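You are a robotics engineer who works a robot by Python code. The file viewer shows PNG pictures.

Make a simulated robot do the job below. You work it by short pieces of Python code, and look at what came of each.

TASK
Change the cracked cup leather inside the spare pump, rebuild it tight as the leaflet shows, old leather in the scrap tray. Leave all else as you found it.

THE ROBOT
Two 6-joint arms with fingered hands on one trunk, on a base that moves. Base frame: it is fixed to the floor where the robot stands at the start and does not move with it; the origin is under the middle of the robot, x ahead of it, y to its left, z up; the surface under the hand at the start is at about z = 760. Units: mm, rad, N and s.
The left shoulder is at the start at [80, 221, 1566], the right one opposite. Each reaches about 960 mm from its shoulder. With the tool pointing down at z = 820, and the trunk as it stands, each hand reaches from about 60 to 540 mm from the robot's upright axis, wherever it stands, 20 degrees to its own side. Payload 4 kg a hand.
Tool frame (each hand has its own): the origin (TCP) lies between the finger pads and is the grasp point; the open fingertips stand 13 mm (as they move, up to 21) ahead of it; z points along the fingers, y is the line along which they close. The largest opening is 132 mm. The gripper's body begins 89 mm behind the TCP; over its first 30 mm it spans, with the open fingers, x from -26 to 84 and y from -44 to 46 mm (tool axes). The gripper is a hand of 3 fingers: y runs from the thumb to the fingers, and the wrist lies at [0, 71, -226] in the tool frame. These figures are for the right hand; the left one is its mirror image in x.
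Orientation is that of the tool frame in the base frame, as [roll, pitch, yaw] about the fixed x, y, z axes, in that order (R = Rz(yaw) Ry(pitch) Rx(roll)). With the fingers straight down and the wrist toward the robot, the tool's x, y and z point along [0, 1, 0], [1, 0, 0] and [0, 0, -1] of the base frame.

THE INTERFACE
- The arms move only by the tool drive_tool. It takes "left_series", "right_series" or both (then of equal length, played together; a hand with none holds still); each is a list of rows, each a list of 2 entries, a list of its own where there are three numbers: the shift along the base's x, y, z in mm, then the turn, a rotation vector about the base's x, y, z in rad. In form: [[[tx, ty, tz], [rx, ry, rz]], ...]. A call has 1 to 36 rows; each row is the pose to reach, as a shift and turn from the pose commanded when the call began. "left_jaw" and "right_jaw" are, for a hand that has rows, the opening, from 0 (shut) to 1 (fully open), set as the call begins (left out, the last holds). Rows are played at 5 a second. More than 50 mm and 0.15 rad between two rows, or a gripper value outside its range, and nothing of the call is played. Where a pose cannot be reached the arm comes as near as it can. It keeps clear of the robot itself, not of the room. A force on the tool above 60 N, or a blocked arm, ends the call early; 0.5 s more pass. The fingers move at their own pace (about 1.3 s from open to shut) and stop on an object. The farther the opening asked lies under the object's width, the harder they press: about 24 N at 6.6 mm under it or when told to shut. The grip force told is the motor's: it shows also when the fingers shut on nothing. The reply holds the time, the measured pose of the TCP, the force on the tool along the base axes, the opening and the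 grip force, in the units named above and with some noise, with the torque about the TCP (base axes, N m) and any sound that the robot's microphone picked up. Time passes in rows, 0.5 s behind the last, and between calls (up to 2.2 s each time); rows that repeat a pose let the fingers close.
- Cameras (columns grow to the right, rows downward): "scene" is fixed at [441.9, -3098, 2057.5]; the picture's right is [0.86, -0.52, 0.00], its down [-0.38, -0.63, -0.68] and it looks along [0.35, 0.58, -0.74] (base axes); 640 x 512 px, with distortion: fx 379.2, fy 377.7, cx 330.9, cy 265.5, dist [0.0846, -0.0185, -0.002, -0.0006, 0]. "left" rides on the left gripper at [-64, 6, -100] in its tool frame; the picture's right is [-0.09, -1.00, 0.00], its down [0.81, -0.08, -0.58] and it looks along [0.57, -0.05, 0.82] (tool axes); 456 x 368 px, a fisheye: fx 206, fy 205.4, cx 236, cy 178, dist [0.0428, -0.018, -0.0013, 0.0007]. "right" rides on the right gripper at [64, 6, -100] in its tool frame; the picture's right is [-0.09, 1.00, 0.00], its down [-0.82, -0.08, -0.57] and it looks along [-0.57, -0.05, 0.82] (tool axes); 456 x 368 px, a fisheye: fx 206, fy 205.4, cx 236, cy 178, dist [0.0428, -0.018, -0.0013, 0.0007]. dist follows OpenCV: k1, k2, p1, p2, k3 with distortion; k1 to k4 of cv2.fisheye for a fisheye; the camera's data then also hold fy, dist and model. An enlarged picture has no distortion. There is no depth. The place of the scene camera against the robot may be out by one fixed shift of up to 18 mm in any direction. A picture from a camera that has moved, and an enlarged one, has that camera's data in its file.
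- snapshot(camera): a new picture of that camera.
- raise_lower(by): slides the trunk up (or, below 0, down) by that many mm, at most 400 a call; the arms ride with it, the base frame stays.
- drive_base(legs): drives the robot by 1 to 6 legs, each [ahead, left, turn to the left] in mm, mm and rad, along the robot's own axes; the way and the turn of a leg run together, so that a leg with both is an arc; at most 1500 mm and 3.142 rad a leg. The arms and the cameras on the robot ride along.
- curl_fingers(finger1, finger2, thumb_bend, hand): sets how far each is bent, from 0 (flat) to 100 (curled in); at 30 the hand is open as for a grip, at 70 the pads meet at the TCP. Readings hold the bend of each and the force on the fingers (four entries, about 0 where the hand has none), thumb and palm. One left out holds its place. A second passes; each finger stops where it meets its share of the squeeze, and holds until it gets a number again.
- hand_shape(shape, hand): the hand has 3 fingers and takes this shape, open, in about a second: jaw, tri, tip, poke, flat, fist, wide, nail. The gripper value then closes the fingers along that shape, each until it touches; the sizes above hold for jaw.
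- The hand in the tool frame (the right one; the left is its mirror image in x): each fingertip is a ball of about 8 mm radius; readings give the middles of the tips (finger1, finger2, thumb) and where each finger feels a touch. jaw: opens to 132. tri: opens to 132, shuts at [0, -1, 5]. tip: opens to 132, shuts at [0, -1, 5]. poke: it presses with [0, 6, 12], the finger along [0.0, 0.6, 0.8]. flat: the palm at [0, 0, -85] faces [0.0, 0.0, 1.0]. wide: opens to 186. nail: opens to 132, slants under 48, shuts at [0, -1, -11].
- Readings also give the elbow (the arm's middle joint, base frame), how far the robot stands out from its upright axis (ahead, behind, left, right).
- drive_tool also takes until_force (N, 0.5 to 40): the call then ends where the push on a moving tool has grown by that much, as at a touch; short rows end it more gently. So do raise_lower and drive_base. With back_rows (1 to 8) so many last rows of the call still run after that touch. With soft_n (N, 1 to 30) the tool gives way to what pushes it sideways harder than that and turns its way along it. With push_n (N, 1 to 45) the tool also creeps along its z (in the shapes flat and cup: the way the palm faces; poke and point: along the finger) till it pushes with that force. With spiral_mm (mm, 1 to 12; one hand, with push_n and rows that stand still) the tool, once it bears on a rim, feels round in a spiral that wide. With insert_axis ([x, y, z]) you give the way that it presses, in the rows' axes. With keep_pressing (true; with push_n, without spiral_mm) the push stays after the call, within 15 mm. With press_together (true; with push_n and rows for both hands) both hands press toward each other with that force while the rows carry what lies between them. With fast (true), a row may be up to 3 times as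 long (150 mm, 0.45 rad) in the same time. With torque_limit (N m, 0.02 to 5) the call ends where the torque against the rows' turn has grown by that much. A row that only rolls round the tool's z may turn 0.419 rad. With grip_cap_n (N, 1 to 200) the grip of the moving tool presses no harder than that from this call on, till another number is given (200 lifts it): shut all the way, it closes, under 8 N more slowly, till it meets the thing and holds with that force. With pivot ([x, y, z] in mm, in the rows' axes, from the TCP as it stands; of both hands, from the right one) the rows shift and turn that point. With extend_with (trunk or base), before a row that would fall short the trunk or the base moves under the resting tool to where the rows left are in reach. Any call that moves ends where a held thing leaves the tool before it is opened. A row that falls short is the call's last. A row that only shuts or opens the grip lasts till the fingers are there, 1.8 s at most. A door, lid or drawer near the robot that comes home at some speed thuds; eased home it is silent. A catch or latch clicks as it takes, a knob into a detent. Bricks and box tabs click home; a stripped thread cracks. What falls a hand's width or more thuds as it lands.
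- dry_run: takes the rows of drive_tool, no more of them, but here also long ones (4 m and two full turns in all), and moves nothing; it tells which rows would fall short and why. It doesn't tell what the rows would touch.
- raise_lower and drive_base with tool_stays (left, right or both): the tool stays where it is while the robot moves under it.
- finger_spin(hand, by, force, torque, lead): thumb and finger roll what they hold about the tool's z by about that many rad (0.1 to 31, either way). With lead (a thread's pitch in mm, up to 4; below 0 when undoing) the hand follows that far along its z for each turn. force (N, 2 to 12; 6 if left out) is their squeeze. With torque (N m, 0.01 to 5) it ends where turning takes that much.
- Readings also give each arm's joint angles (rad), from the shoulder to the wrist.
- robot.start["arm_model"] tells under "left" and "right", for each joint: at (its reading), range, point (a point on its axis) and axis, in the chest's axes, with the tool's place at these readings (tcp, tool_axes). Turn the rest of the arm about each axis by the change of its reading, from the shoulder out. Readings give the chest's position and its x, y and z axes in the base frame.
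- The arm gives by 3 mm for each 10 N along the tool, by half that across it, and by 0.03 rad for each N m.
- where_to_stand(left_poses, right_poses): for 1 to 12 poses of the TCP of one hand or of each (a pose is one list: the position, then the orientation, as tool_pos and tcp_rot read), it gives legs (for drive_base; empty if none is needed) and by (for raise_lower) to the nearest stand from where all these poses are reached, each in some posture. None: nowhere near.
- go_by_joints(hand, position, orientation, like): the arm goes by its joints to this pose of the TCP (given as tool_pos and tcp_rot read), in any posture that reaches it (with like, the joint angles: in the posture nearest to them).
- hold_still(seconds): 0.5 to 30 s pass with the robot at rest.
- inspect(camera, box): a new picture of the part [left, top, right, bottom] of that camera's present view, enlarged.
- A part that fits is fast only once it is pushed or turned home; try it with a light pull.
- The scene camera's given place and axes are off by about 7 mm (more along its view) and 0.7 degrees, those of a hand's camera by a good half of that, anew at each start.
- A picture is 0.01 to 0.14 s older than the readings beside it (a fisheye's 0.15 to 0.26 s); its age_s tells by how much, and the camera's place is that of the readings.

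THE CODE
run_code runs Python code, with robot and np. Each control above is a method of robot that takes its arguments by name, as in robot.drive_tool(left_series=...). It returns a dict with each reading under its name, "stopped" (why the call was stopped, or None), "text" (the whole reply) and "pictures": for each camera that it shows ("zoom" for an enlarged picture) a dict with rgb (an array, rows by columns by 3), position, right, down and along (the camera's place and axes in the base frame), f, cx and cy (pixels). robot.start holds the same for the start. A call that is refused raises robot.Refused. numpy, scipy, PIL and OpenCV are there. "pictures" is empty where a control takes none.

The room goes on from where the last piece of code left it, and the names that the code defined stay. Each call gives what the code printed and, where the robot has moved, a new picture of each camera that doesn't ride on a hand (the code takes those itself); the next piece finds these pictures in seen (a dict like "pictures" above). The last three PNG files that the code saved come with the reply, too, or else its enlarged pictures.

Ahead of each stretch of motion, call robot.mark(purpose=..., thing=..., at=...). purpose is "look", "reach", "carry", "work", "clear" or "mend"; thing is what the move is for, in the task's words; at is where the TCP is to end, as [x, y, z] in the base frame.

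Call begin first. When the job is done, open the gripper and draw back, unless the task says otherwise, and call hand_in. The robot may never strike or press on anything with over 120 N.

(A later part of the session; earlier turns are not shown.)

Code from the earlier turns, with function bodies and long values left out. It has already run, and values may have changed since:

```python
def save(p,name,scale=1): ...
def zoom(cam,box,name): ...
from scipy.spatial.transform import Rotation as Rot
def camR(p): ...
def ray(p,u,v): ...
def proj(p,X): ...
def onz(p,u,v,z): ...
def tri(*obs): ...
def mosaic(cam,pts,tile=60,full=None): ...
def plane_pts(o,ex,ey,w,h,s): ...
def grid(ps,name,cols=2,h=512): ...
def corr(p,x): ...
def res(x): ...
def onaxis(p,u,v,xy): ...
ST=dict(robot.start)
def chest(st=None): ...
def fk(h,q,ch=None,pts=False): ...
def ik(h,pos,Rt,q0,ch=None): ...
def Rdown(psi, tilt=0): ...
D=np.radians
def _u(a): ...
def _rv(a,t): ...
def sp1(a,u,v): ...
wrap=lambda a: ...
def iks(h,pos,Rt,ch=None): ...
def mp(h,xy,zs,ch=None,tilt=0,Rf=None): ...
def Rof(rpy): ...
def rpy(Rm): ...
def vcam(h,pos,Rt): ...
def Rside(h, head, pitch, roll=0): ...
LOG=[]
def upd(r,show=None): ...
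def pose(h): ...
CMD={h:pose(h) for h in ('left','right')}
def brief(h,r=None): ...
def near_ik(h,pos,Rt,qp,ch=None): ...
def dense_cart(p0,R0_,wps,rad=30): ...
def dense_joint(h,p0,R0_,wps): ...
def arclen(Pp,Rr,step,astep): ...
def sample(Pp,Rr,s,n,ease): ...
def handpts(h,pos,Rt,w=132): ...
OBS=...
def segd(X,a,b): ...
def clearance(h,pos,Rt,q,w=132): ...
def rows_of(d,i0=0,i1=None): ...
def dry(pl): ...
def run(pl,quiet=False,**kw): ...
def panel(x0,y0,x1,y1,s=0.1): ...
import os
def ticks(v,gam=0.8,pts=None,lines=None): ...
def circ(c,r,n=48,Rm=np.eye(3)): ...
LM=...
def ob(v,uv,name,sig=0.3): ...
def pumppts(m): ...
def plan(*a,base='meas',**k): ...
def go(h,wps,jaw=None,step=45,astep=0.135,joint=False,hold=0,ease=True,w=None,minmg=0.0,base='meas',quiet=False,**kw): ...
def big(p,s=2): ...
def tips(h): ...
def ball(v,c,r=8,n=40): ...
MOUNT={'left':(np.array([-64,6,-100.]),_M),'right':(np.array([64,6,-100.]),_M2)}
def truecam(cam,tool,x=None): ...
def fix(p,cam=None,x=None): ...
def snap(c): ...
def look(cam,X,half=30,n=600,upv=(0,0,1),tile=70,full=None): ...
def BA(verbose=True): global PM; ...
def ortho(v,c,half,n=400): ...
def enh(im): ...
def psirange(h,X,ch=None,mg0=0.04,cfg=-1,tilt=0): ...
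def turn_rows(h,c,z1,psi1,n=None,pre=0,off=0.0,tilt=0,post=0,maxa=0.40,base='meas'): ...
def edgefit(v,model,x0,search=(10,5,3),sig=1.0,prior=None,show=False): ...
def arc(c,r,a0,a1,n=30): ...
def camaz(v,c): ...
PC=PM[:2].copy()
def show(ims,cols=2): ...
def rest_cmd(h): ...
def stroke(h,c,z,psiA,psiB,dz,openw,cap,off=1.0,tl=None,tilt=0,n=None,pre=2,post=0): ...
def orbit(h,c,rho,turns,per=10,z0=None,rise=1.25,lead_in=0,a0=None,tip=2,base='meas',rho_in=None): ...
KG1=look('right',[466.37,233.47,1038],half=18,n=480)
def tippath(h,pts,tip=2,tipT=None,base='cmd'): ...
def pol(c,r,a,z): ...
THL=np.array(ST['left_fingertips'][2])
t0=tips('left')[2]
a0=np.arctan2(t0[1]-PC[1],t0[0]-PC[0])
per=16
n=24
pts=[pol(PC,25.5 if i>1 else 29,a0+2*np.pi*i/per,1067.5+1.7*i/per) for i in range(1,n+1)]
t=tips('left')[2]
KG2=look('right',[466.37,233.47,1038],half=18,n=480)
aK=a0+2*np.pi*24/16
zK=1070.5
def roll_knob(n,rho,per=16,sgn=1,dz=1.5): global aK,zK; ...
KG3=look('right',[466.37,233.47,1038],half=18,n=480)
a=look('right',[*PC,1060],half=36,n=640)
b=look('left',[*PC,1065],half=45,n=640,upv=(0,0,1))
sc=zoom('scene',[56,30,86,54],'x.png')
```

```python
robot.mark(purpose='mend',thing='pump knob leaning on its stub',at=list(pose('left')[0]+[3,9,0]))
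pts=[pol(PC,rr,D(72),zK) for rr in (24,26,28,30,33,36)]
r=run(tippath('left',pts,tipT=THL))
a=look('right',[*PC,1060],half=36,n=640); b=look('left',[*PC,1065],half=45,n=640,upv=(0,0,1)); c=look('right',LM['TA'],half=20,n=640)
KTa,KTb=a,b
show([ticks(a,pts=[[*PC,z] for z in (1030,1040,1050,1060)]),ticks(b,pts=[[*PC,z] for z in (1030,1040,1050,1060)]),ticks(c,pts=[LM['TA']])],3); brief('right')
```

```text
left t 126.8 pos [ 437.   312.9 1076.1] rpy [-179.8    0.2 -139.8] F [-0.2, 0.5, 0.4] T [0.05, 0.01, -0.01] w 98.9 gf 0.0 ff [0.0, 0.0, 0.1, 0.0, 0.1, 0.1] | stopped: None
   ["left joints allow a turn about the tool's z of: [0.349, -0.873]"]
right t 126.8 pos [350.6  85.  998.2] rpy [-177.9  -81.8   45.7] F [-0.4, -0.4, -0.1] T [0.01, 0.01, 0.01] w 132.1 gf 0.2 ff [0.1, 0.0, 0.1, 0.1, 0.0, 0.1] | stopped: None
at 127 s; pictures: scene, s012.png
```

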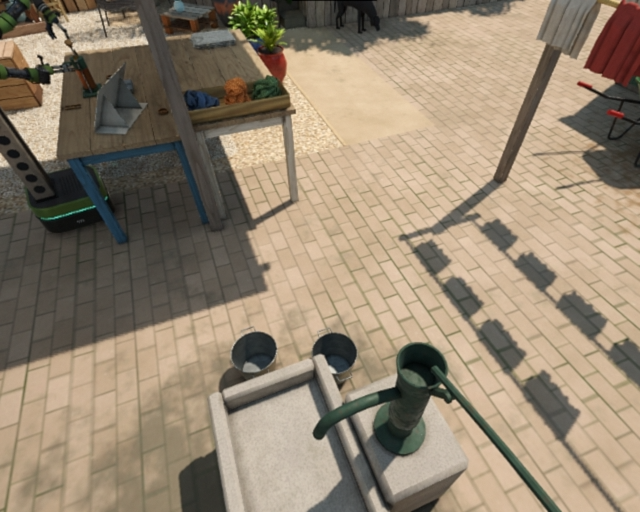

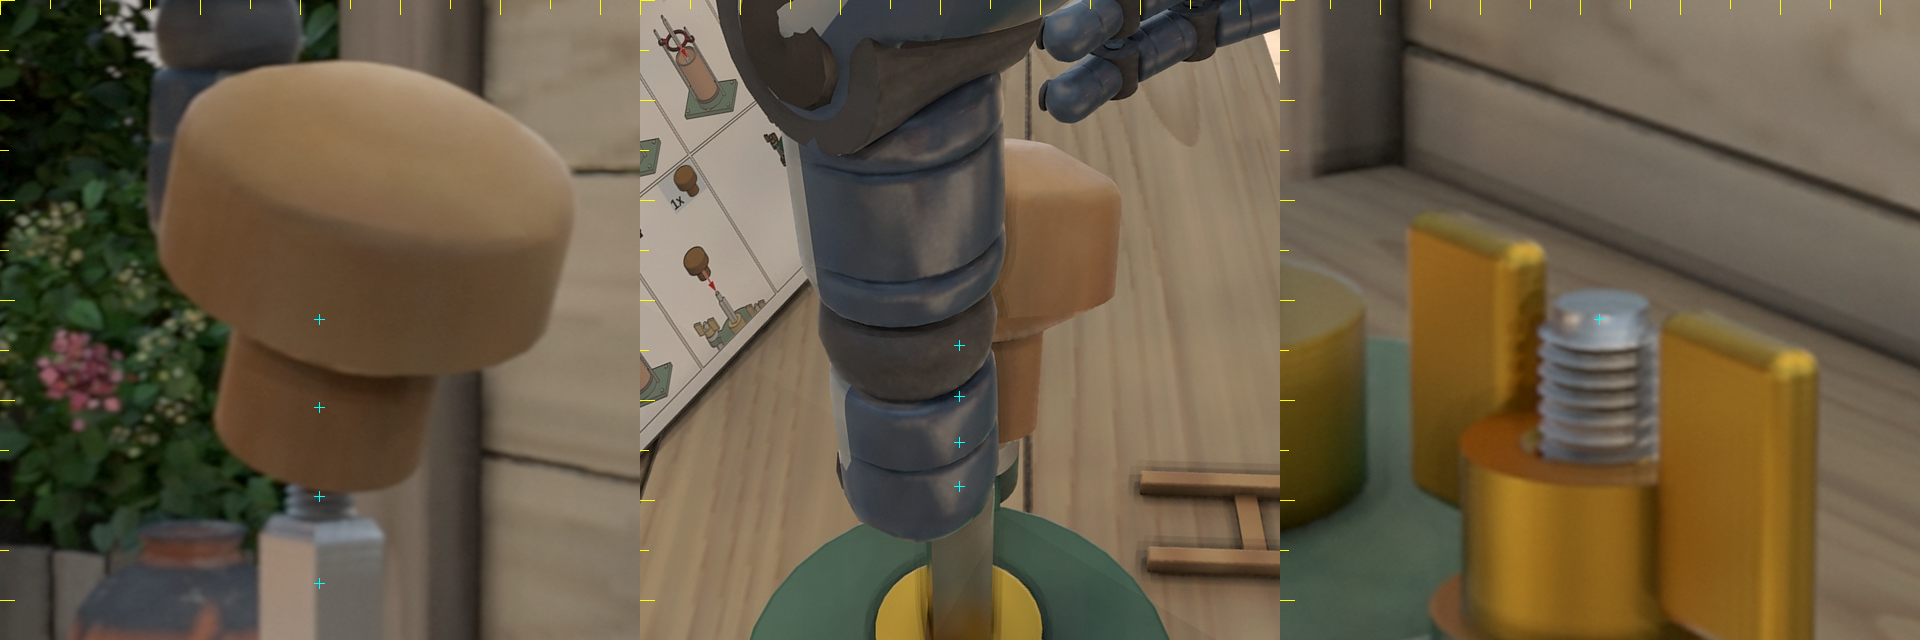

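```python
def tiltR(ax_,ay_):
    n=_u([ax_,ay_,1]); a=np.cross([0,0,1],n); return Rot.from_rotvec(a/max(np.linalg.norm(a),1e-9)*np.arccos(n[2])).as_matrix()
az=camaz(KTa,PC)
def md(x):
    Rm=tiltR(x[3],x[4]); f_=lambda h,r,a0,a1:x[:3]+arc([0,0,h],r,az+D(a0),az+D(a1))@Rm.T
    side=lambda h0,h1,r,a:x[:3]+np.array([[r*np.cos(az+D(a)),r*np.sin(az+D(a)),h] for h in np.linspace(h0,h1,12)])@Rm.T
    return [f_(0,11.7,-80,80),f_(20,21.8,-80,80),side(22,33,21.8,86),side(22,33,21.8,-86),side(2,10,11.7,-88),side(2,10,11.7,88)]
x,e_=edgefit(KTa,md,[*PC,1045.5,-0.06,-0.4],search=(20,12,6,3),prior=[1,1,10,1,1]); print(x,e_)
nK=tiltR(x[3],x[4])[:,2]; bK=x[:3]; hK=bK+27.3*nK; print(nK,np.degrees(np.arccos(nK[2])),np.degrees(np.arctan2(nK[1],nK[0])),hK)
show([ticks(KTa,lines=md(x)),ticks(KTb,lines=md(x))])
for ps in (110,130,150,165):
    Rg=tiltR(x[3],x[4])@Rdown(D(ps)); print(ps,[(q,round(m,2)) for q,m in iks('left',hK+4*nK,Rg) if q[5]<0])
```

```text
[ 465.64  233.06 1046.77   -0.07   -0.45] 0.4967600990631357
[-0.07 -0.41  0.91] 24.684965022909136 -99.29635752863734 [ 463.8   221.81 1071.58]
110 [(array([-0.09, -0.04,  0.  ,  2.06,  0.22, -1.71,  2.  ]), 0.3)]
130 [(array([-0.13, -0.09,  0.  ,  2.1 ,  0.08, -1.5 ,  2.3 ]), 0.46)]
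150 [(array([-0.19, -0.13,  0.  ,  2.12, -0.13, -1.34,  2.65]), 0.35)]
165 [(array([-0.24, -0.15,  0.  ,  2.11, -0.33, -1.27,  2.95]), 0.05)]
at 127 s; pictures: s013.png
```

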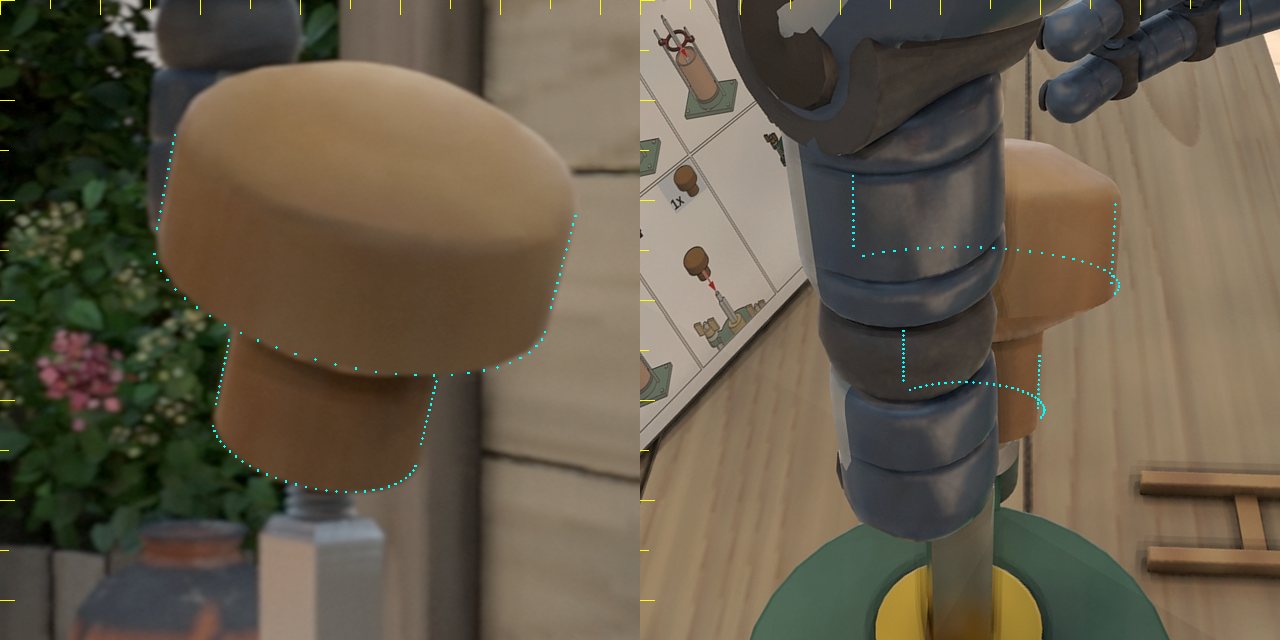

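```python
Rg=tiltR(x[3],x[4])@Rdown(D(135)); pg=hK+4.5*nK-Rg[:,1]*1.0-[0,0,0.6]
robot.mark(purpose='reach',thing='pump knob',at=list(pg))
p_,Rt=pose('left')
r=go('left',[(p_+[0,0,38],Rdown(D(133)),15),(pg+45*nK+[0,8,0],Rg,20),(pg,Rg)],jaw=0.56,step=24,base='meas',w=100)
print(ST['left_fingertips'],pg)
a=look('right',hK,half=50,n=640); b=look('left',hK,half=45,n=640,upv=-Rg[:,0])
show([ticks(a,lines=md(x)+[ball(a,t) for t in tips('left')]),ticks(b,lines=[circ(bK+34.7*nK,21.8,Rm=tiltR(x[3],x[4]))]+[ball(b,t) for t in tips('left')])])
```

```text
left rows 9 min margin 0.21@1 max dq 0.15 q [-0.15 -0.1   0.    2.1   0.03 -1.45  2.38] {'rod': 15, 'rodA': 48, 'rodB': 59}
left t 129.2 pos [ 467.   220.2 1074.6] rpy [ 165.    19.5 -137.9] F [0.0, 0.0, 0.0] T [0.0, -0.02, -0.01] w 73.4 gf 0.0 ff [0.1, 0.1, 0.0, 0.1, 0.0, 0.0] | stopped: None
   ["left joints allow a turn about the tool's z of: [0.873, -0.524]"]
[[-12.1, 44.3, 5.2], [12.4, 45.5, 4.4], [0.9, -45.9, 3.7]] [ 464.21  219.3  1074.82]
at 129 s; pictures: scene, s014.png
```

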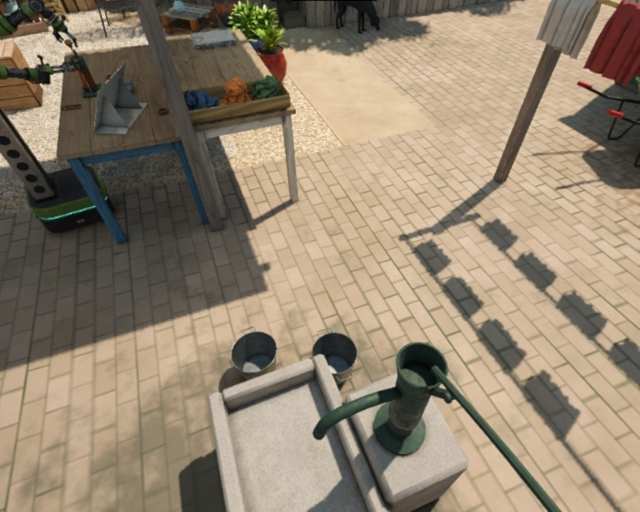

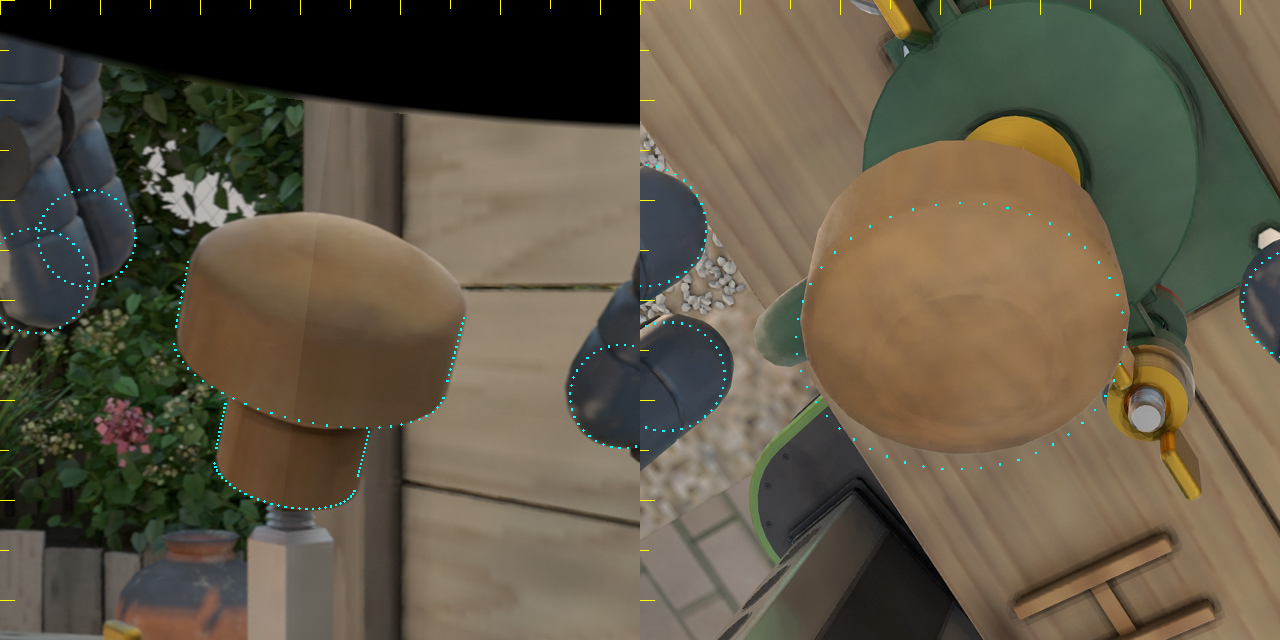

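```python
def grip(h,jaw=0.0,cap=12,n=1):
    r=upd(robot.drive_tool(**{h+'_series':[[[0,0,0],[0,0,0]]]*n,h+'_jaw':float(jaw)},grip_cap_n=cap)); brief(h,r); print('   tips',ST[h+'_fingertips']); return r
r=grip('left',cap=12)
p_,Rt=pose('left'); bT=Rt.T@(np.array([466.8,233.9,1046.3])-p_); print('knob bottom in tool',bT)
robot.mark(purpose='carry',thing='pump knob, to the table',at=[392,545,792])
Rv=Rdown(D(135)); Rh=Rot.from_rotvec(Rot.from_matrix(Rv@Rt.T).as_rotvec()*0.5).as_matrix()@Rt
r=go('left',[(np.array([*PC,1048])-Rh@bT,Rh,0),(np.array([*PC,1051])-Rv@bT,Rv,3),(np.array([*PC,1068])-Rv@bT,Rv)],step=10,astep=0.08,until_force=8)
a=look('right',[*PC,1058],half=36,n=640); b=look('left',pose('left')[0],half=45,n=640,upv=-Rv[:,0])
STUB=a
show([ticks(a,pts=[[*PC,z] for z in (1030,1040,1050,1060)]),ticks(b,lines=[ball(b,t) for t in tips('left')])])
```

```text
left t 131.3 pos [ 467.1  220.2 1074.7] rpy [ 165.1   19.5 -137.9] F [-0.1, -0.9, -0.9] T [0.0, 0.02, -0.02] w 36.6 gf 11.8 ff [5.9, 5.8, 0.0, 0.0, 12.1, 0.1] | stopped: None
   ["left joints allow a turn about the tool's z of: [0.873, -0.524]"]
   tips [[-12.3, 27.2, 5.0], [12.0, 27.4, 4.2], [0.3, -25.1, 3.7]]
knob bottom in tool [ 1.01  2.34 31.43]
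left rows 9 min margin 0.38@8 max dq 0.09 q [ 0.18 -0.02  0.    2.1   0.56 -1.63  2.34] {'rod': -2, 'rodA': 50, 'rodB': 57}
left t 134.4 pos [ 467.   232.6 1100.1] rpy [ 179.6    0.5 -134.8] F [-0.1, 0.0, -0.4] T [-0.02, 0.03, 0.0] w 36.5 gf 12.0 ff [6.1, 5.9, 0.0, 0.0, 11.8, 0.1] | stopped: None
   ["left joints allow a turn about the tool's z of: [0.524, -0.698]"]
at 134 s; pictures: scene, s015.png
```

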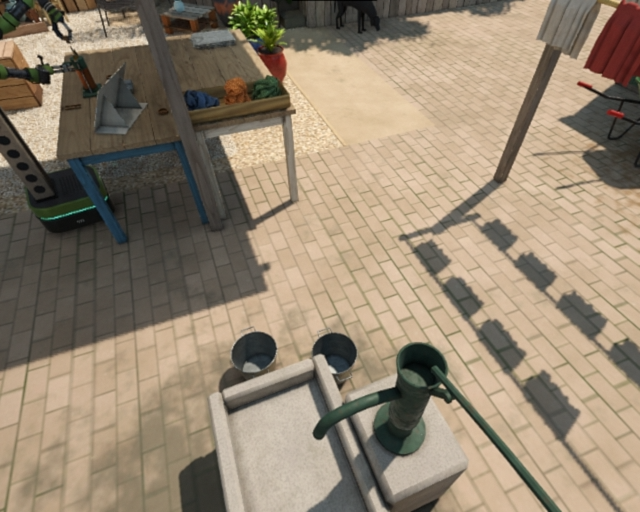

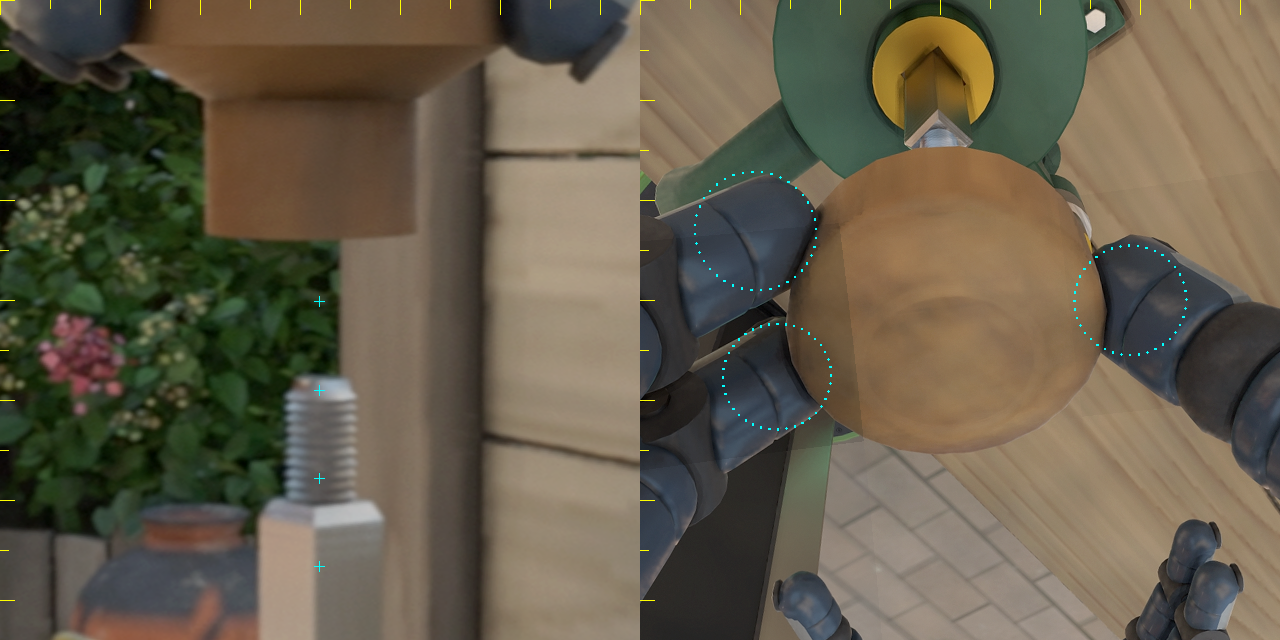

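```python
OBS['rod']=([466.9,233.9,950],[466.9,233.9,1045],8)
SP={}
def setdown(h,dz=14,f=2.5,step=2.5):
    n=int(np.ceil(dz/step)); r=upd(robot.drive_tool(**{h+'_series':[[[0,0,-dz*(i+1)/n],[0,0,0]] for i in range(n)]},until_force=f)); brief(h,r); CMD[h]=pose(h); return r
R165=Rdown(D(165))
r=go('left',[([420,400,1075],Rdown(D(150)),80),([392,540,880],R165,50),([392,540,802],R165)])
r=setdown('left',16)
a=look('left',pose('left')[0]-[0,0,15],half=60,n=640,upv=-R165[:,0]); show([ticks(a),big(snap('left'))])
```

```text
left rows 13 min margin 0.35@2 max dq 0.19 q [ 0.94  0.25  0.    0.87  0.79 -1.    1.53] {'rod': 33, 'rodB': 57, 'table': 28}
left t 137.7 pos [389.8 539.1 803.1] rpy [-179.6   -0.1 -105.2] F [0.5, -0.3, -0.2] T [-0.02, 0.03, 0.01] w 36.5 gf 12.1 ff [5.9, 5.5, 0.0, 0.0, 11.1, 0.0] | stopped: None
   ["left joints allow a turn about the tool's z of: [0.873, -0.873]"]
left t 139.7 pos [393.  541.7 791.2] rpy [-179.6   -0.2 -105.2] F [-0.8, -0.5, 1.1] T [-0.04, 0.01, -0.03] w 36.4 gf 11.8 ff [6.0, 6.5, 0.1, 0.1, 11.7, 0.0] | stopped: stopped in row 7 (left hand): the force on the tool changed by as much as was asked; the commanded pose now lies on the row's line, as far along as the tool got
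   ["left joints allow a turn about the tool's z of: [0.698, -0.873]", "stopped in row 7 (left hand): the force on the tool changed by as much as was asked; the commanded pose now lies on the row's line, as far along as the tool got"]
at 140 s; pictures: scene, s016.png
```

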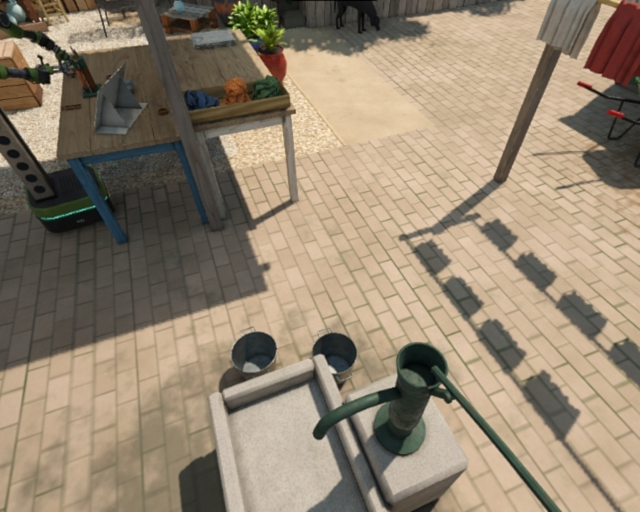

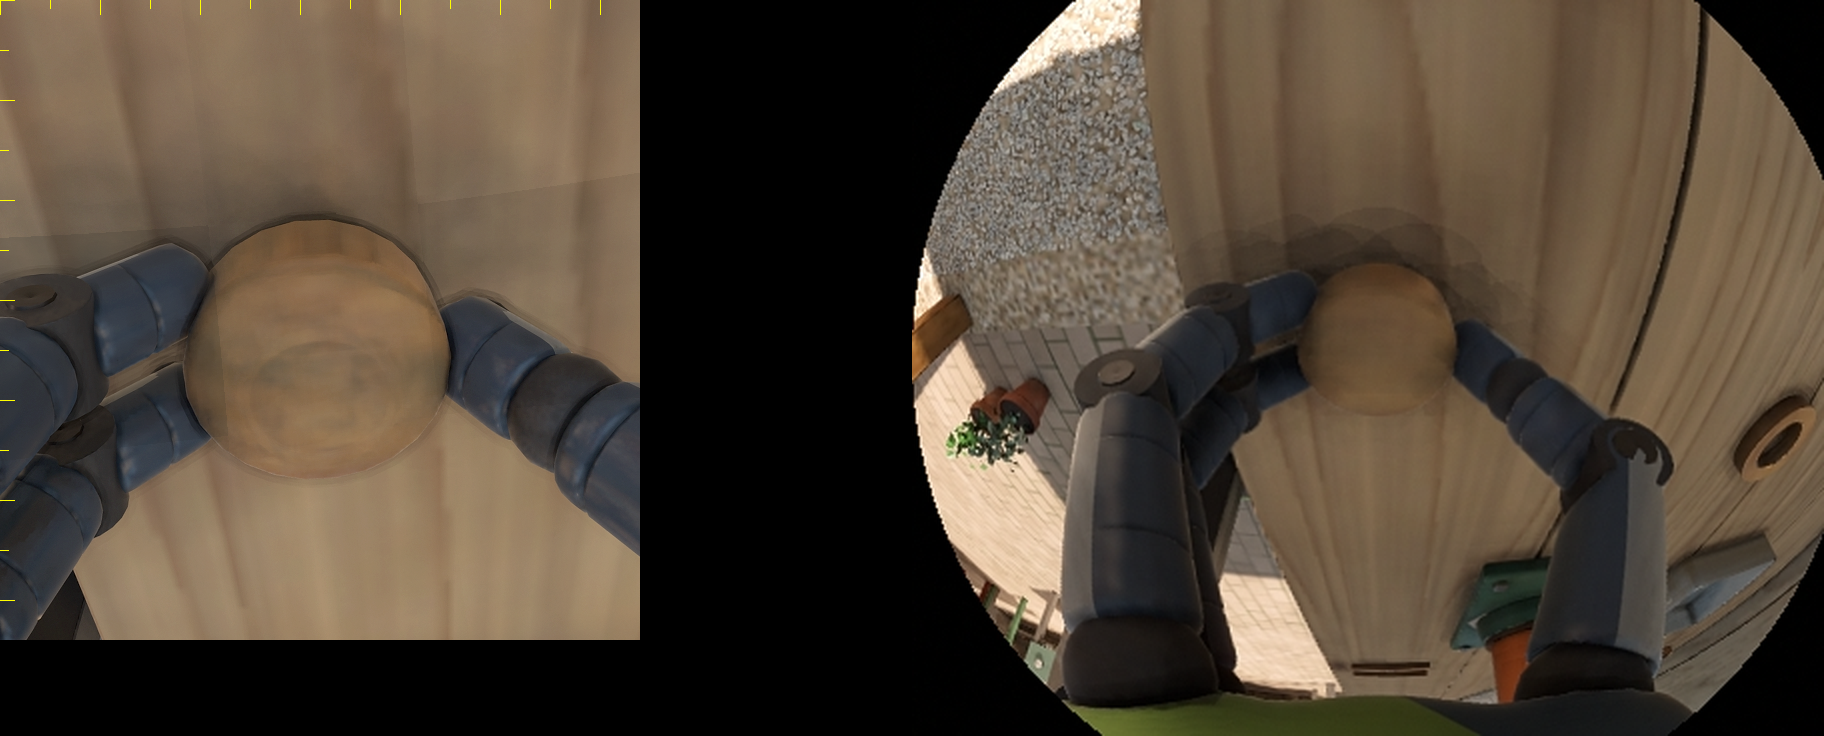

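```python
SP['knob']=pose('left'); print(SP['knob'][0])
robot.mark(purpose='clear',thing='pump knob',at=list(SP['knob'][0]+[0,0,70]))
r=grip('left',jaw=0.5,cap=200)
TB=LM['TB'].copy(); TA=LM['TA'].copy()
R135=Rdown(D(135)); tB=pol(TB,19.5,D(10),1022)-R135@THL
robot.mark(purpose='reach',thing='left wing nut',at=list(tB-[0,0,20]))
p_=pose('left')[0]
r=go('left',[(p_+[0,0,90],R165,45),([410,440,1050],Rdown(D(145)),60),(tB+[0,0,22],R135,18),(tB,R135)],jaw=0.76,hold=1)
print(ST['left_fingertips'],tips('left')[2],pol(TB,19.5,D(10),1022))
a=look('right',TB-[0,0,5],half=40,n=640); b=look('left',TB-[0,0,5],half=40,n=640,upv=-R135[:,0]); c=look('left',[392,541,785],half=50,n=640)
NB0=a
show([ticks(a,pts=[TB],lines=[ball(a,tips('left')[2])]),ticks(b,pts=[TB],lines=[ball(b,tips('left')[2])]),big(snap('left'))[48:688,136:776]],3)
```

```text
[393.  541.7 791.2]
left t 141.1 pos [392.5 542.1 791.2] rpy [-179.6   -0.1 -105.2] F [0.5, 1.2, -0.7] T [-0.01, -0.02, 0.01] w 65.7 gf 0.1 ff [0.0, 0.0, 0.0, 0.0, 0.1, 0.0] | stopped: None
   ["left joints allow a turn about the tool's z of: [0.698, -0.873]"]
   tips [[-12.1, 40.5, 4.9], [11.5, 40.8, 5.1], [-0.1, -42.0, 4.5]]
left rows 12 min margin 0.31@7 max dq 0.22 q [ 0.47 -0.03  0.    1.89  0.66 -1.6   2.  ] {'pump': 42, 'rod': 47, 'rodB': 0, 'table': 40}
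left t 143.9 pos [ 454.5  333.3 1026.6] rpy [ 179.8    0.2 -134.8] F [-0.4, -0.4, 0.3] T [0.01, -0.02, 0.03] w 100.4 gf 0.1 ff [0.1, 0.0, 0.0, 0.0, 0.0, 0.0] | stopped: None
   ["left joints allow a turn about the tool's z of: [0.524, -0.873]"]
[[-12.6, 57.5, 4.4], [12.8, 57.8, 4.9], [-0.2, -58.5, 4.2]] [ 496.18  292.27 1022.19] [ 495.99  294.5  1022.  ]
at 144 s; pictures: scene, s017.png
```

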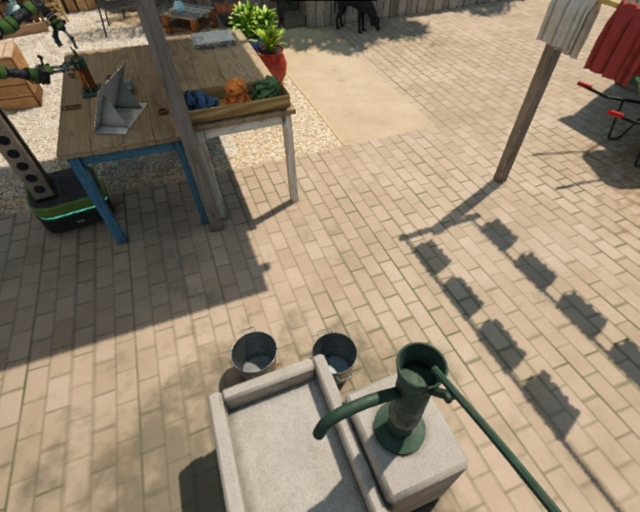

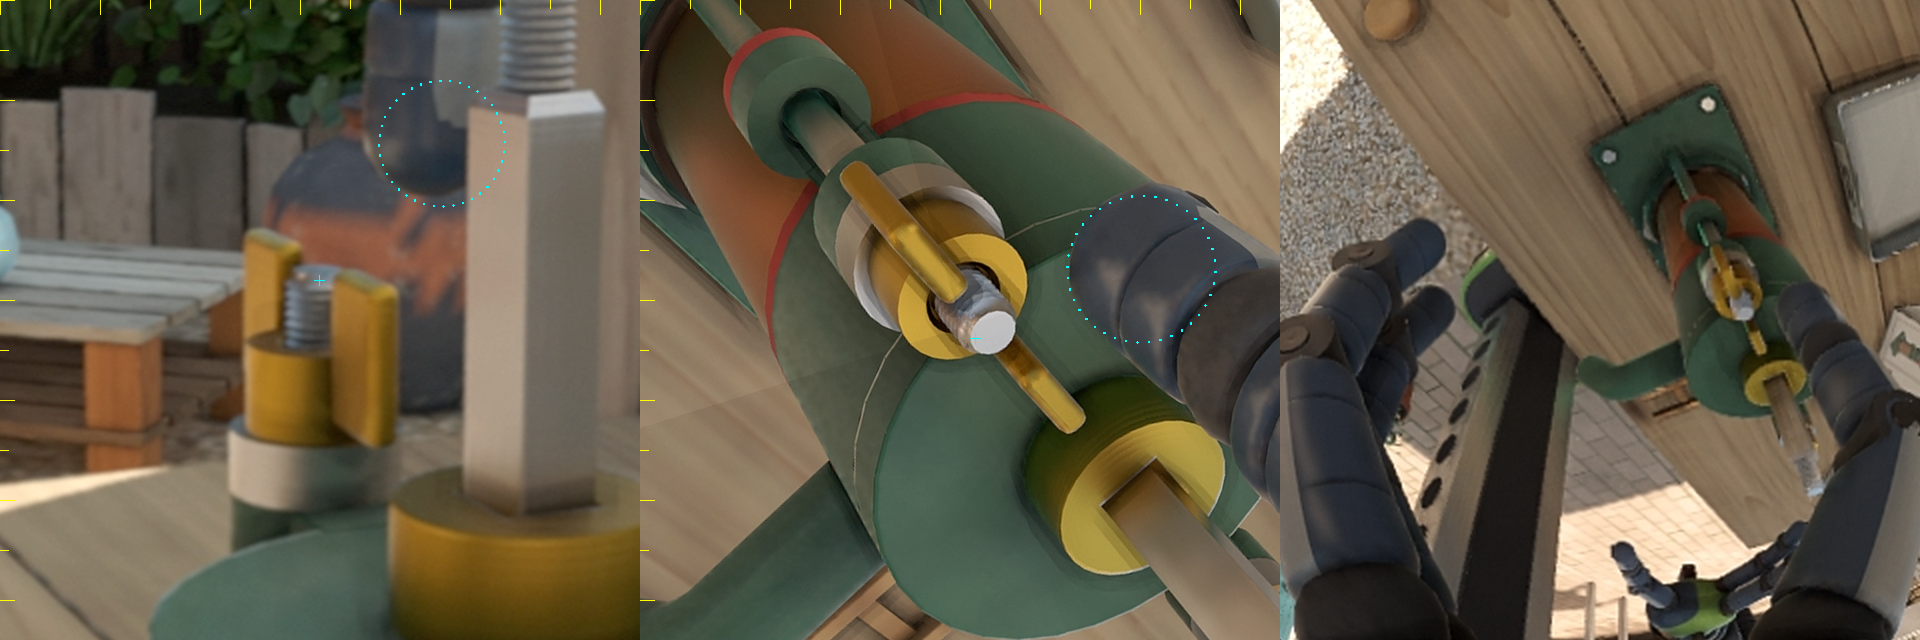

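```python
for h in ('left','right'):
    s_=snap(h); p_,Rt=pose(h); print(h,'given-nominal (base)',s_['position']-(p_+Rt@MOUNT[h][0]),'rot',np.degrees(Rot.from_matrix(camR(s_).T@(MOUNT[h][1]@Rt.T)).as_rotvec()))
print(onz(fix(b),994-640,332,TB[2]),TB)
bb={k:look('left',LM[k],half=20,n=400) for k in ('B1','B2')}; rb={k:look('right',LM[k],half=20,n=400) for k in ('B3','B4')}
show([ticks(w,pts=[LM[k]]) for k,w in {**bb,**rb}.items()],4)
print(robot.dry_run(left_series=[[[0,0,0],[0,0,0]]])['text'], tips('left'), CMD['left'][0],pose('left')[0])
```

```text
left given-nominal (base) [-0.45  0.7  -1.11] rot [-0.    0.03 -0.02]
right given-nominal (base) [1.92 0.06 0.55] rot [-0.14 -0.02  0.21]
[ 478.79  289.68 1006.81] [ 476.79  291.12 1006.81]
every row is in reach
left fingertips at the last pose, as now bent (base frame): [[421.0, 383.0, 1021.0], [404.0, 366.0, 1021.0], [495.0, 292.0, 1022.0]] [[ 422.54  382.75 1022.44]
 [ 404.44  364.93 1021.87]
 [ 496.18  292.27 1022.19]] [ 453.85  336.08 1026.1 ] [ 454.5  333.3 1026.6]
at 144 s; pictures: scene, s018.png
```

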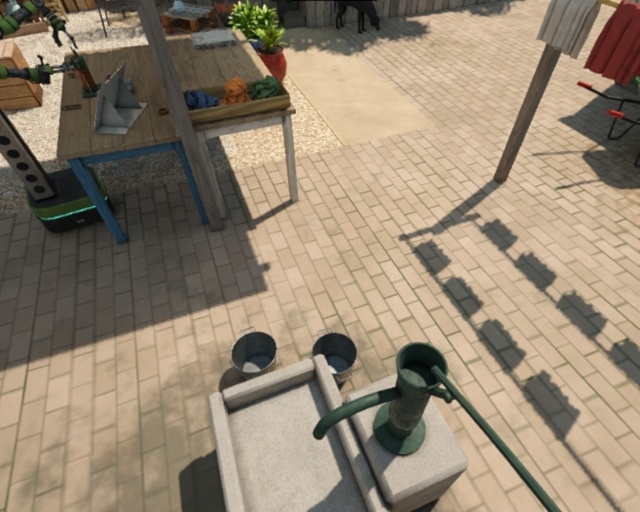

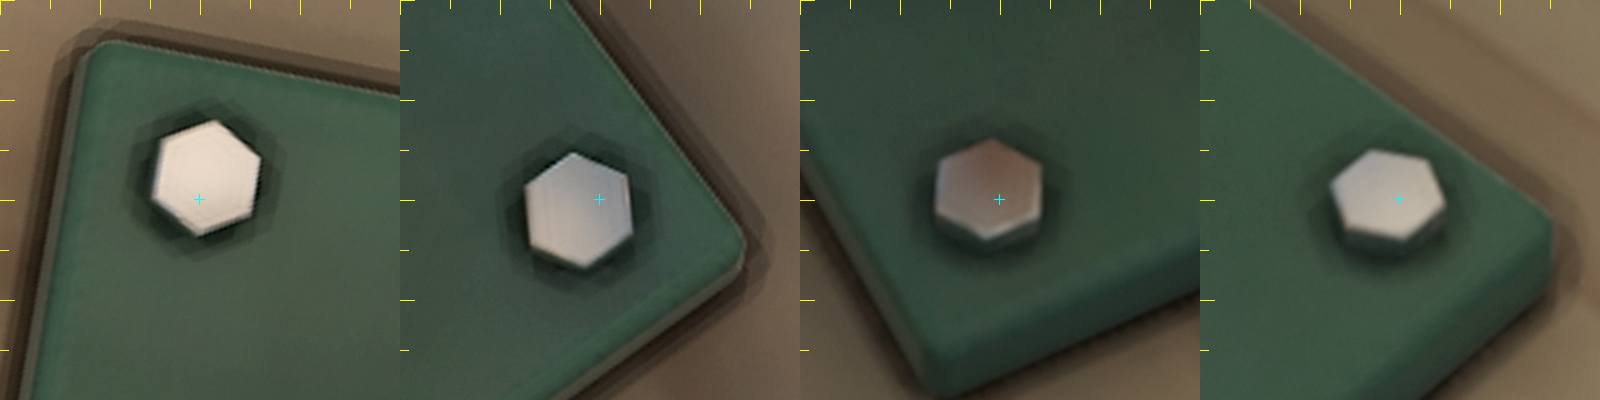

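```python
robot.mark(purpose='work',thing='left wing nut: undo',at=list(tB-[0,0,20]))
THL=np.array([-0.2,-58.5,4.2]); CMD['left']=(pose('left')[0]+[-1,1,0],pose('left')[1])
pts=[pol(TB,19.5,D(12),1014),pol(TB,19.5,D(18),1005),pol(TB,19,D(28),1002)]
r=run(tippath('left',pts,tipT=THL),quiet=True)
pts=[pol(TB,19,D(a_),1002) for a_ in range(40,151,10)]
r=run(tippath('left',pts,tipT=THL),until_force=9); t=tips('left')[2]; print(t,np.hypot(*(t-TB)[:2]),np.degrees(np.arctan2(*(t-TB)[1::-1])))
a=look('right',TB-[0,0,5],half=40,n=640); b=look('left',TB-[0,0,5],half=40,n=640,upv=-R135[:,0])
show([ticks(a,pts=[TB],lines=[ball(a,tips('left')[2])]),ticks(b,pts=[TB],lines=[ball(b,tips('left')[2])])])
```

```text
left t 147.9 pos [ 418.5  342.1 1006.4] rpy [ 179.9    0.1 -134.5] F [0.1, 2.1, -0.9] T [0.07, 0.02, 0.12] w 98.0 gf 0.0 ff [0.0, 0.1, 0.1, 0.0, 2.2, 0.0] | stopped: None
   ["left joints allow a turn about the tool's z of: [0.524, -0.873]"]
[ 458.96  302.1  1003.05] 20.942513302538735 148.3625718131398
at 148 s; pictures: scene, s019.png
```

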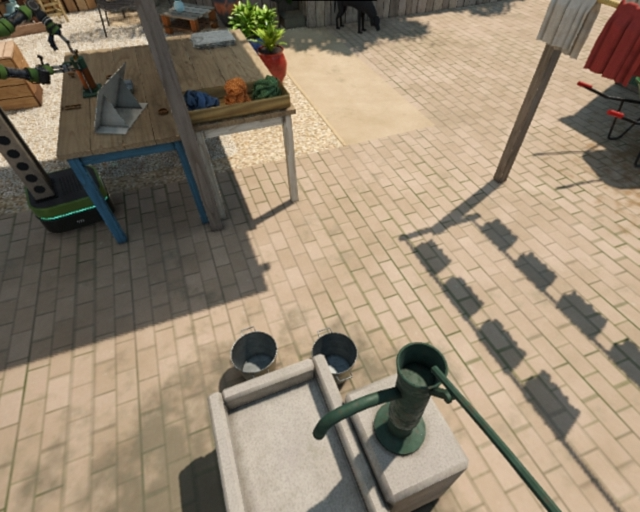

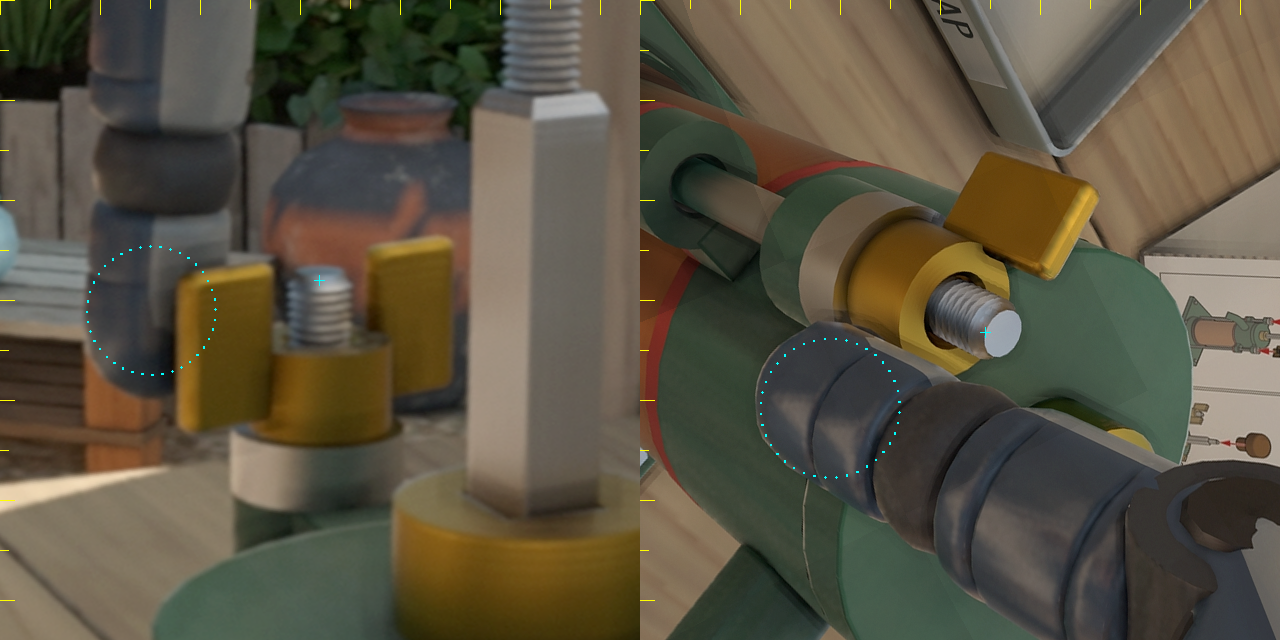

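```python
ORB=dict(c=TB,a=D(150),z=1003.0,tot=100/360)
def spin(turns,per=12,rho=19.5,rise=1.25,h='left',**kw):
    n=int(round(abs(turns)*per)); o=ORB
    pts=[pol(o['c'],rho,o['a']+2*np.pi*turns*i/n,o['z']+rise*turns*i/n) for i in range(1,n+1)]
    r=run(tippath(h,pts,tipT=THL),**kw); t=tips(h)[2]; d=(t-o['c'])[:2]
    if not r['stopped']: o['a']+=2*np.pi*turns; o['z']+=rise*turns; o['tot']+=turns
    print('thumb',t,'rho %.1f az %.0f (cmd %.0f) turns %.2f'%(np.hypot(*d),np.degrees(np.arctan2(d[1],d[0])),np.degrees(wrap(o['a'])),o['tot'])); return r
def nutviews(T,dz=-3):
    a=look('right',T+[0,0,dz],half=36,n=640); b=look('left',T+[0,0,dz],half=36,n=640,upv=-pose('left')[1][:,0])
    show([ticks(a,pts=[T],lines=[ball(a,tips('left')[2])]),ticks(b,pts=[T],lines=[ball(b,tips('left')[2])])]); return a,b
spin(3.0); a,b=nutviews(TB)
```

```text
left t 155.9 pos [ 417.3  342.3 1011.4] rpy [ 179.9    0.1 -134.8] F [-0.1, 1.6, 1.0] T [-0.03, -0.06, 0.06] w 99.0 gf 0.1 ff [0.1, 0.0, 0.0, 0.0, 1.9, 0.0] | stopped: None
   ["left joints allow a turn about the tool's z of: [0.524, -0.873]"]
thumb [ 456.35  303.02 1005.86] rho 23.7 az 150 (cmd 150) turns 3.28
at 156 s; pictures: scene, s020.png
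```

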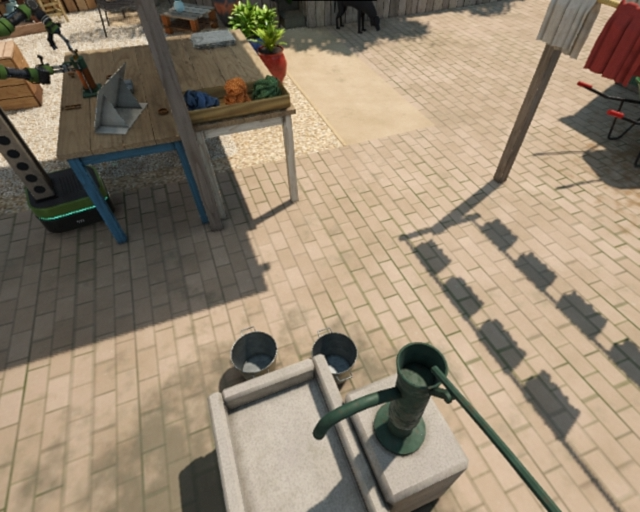

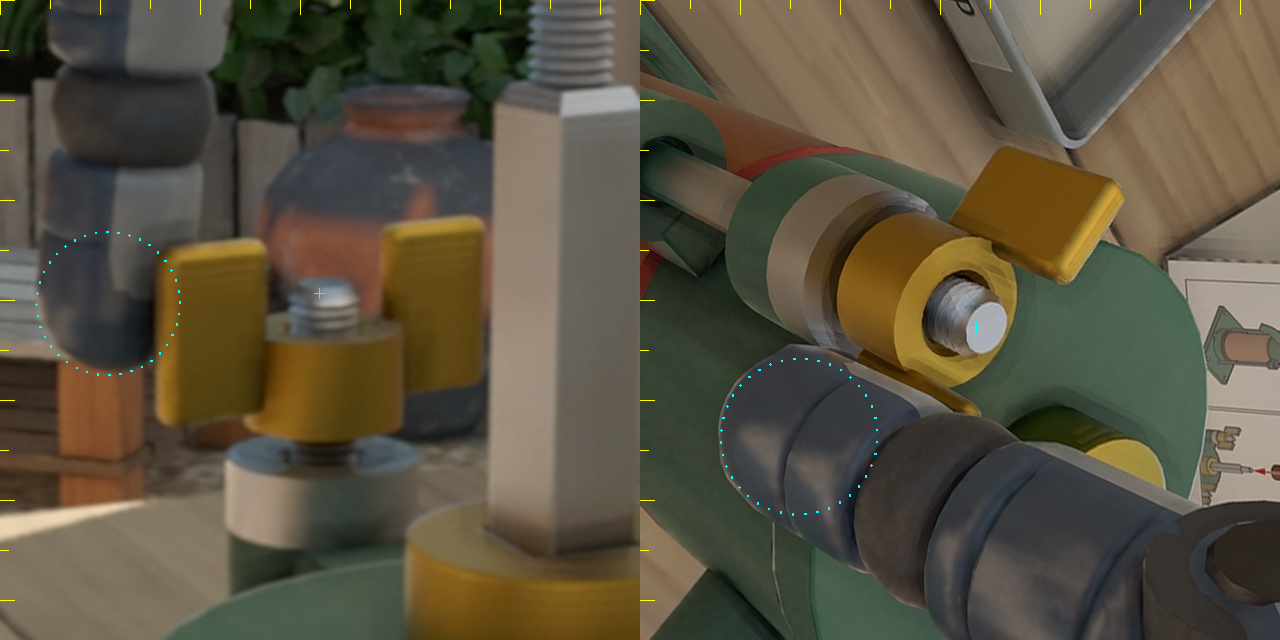

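```python
CMD['left']=(CMD['left'][0]+[-1.3,0.8,0],CMD['left'][1])
spin(2.0,rho=19); a,b=nutviews(TB)
```

```text
left t 161.3 pos [ 420.5  340.  1014.2] rpy [ 179.9    0.2 -134.9] F [-0.5, 0.0, -0.2] T [-0.01, 0.01, -0.02] w 101.6 gf 0.1 ff [0.0, 0.0, 0.0, 0.0, 0.0, 0.0] | stopped: None
   ["left joints allow a turn about the tool's z of: [0.524, -0.873]"]
thumb [ 462.2   298.28 1009.21] rho 16.2 az 154 (cmd 150) turns 5.28
at 161 s; pictures: scene, s021.png
```

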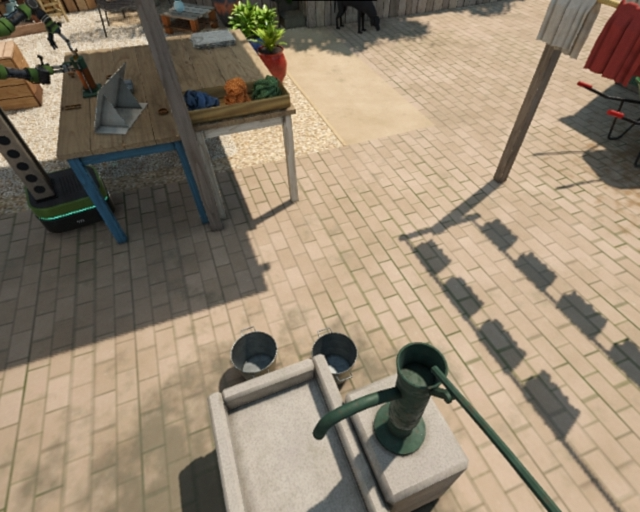

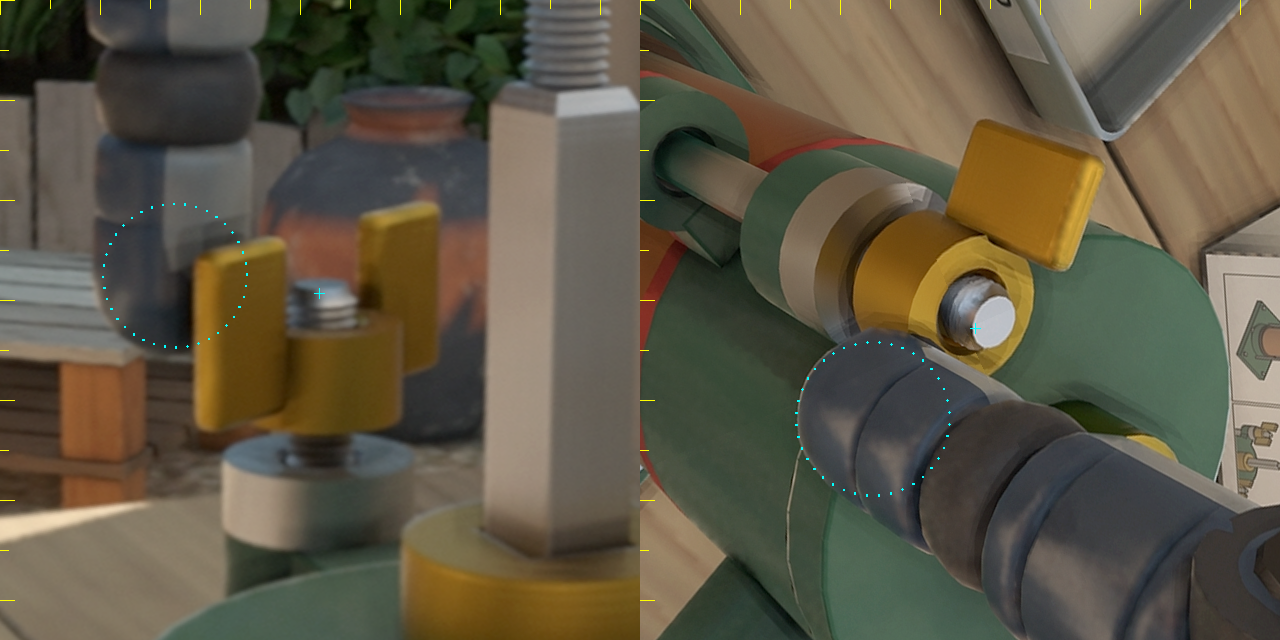

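```python
def nutmodel(c,z0,th):
    e=np.array([np.cos(th),np.sin(th),0]); C=np.array([c[0],c[1],z0]); L=[circ(C+[0,0,12],8.7,32),circ(C,8.7,32)]
    for s in (1,-1):
        for (r0,h0,r1,h1) in ((8,21.5,21,21.5),(21,21.5,21,2),(21,2,8.7,2)):
            L.append(np.array([C+s*e*(r0+(r1-r0)*u)+[0,0,h0+(h1-h0)*u] for u in np.linspace(0,1,10)]))
    return L
c_=onz(fix(b),993-640,321,TB[2]+0.7); print(c_)
w1=onz(fix(b),1090-640,168,1012); w2=onz(fix(b),1060-640,255,1012); print(w1,w2,np.degrees(np.arctan2(*(w1-c_)[1::-1])),np.hypot(*(w1-c_)[:2]))
th=np.arctan2(*(w1-c_)[1::-1])
show([ticks(a,lines=nutmodel(TB+[0.3,0,0],991.8,th)),ticks(b,lines=nutmodel(c_,991,th))])
```

```text
[ 478.56  290.21 1007.51]
[ 497.32  295.39 1012.  ] [ 488.13  291.78 1012.  ] 15.429749174875132 19.46455918045093
at 161 s; pictures: s022.png
```

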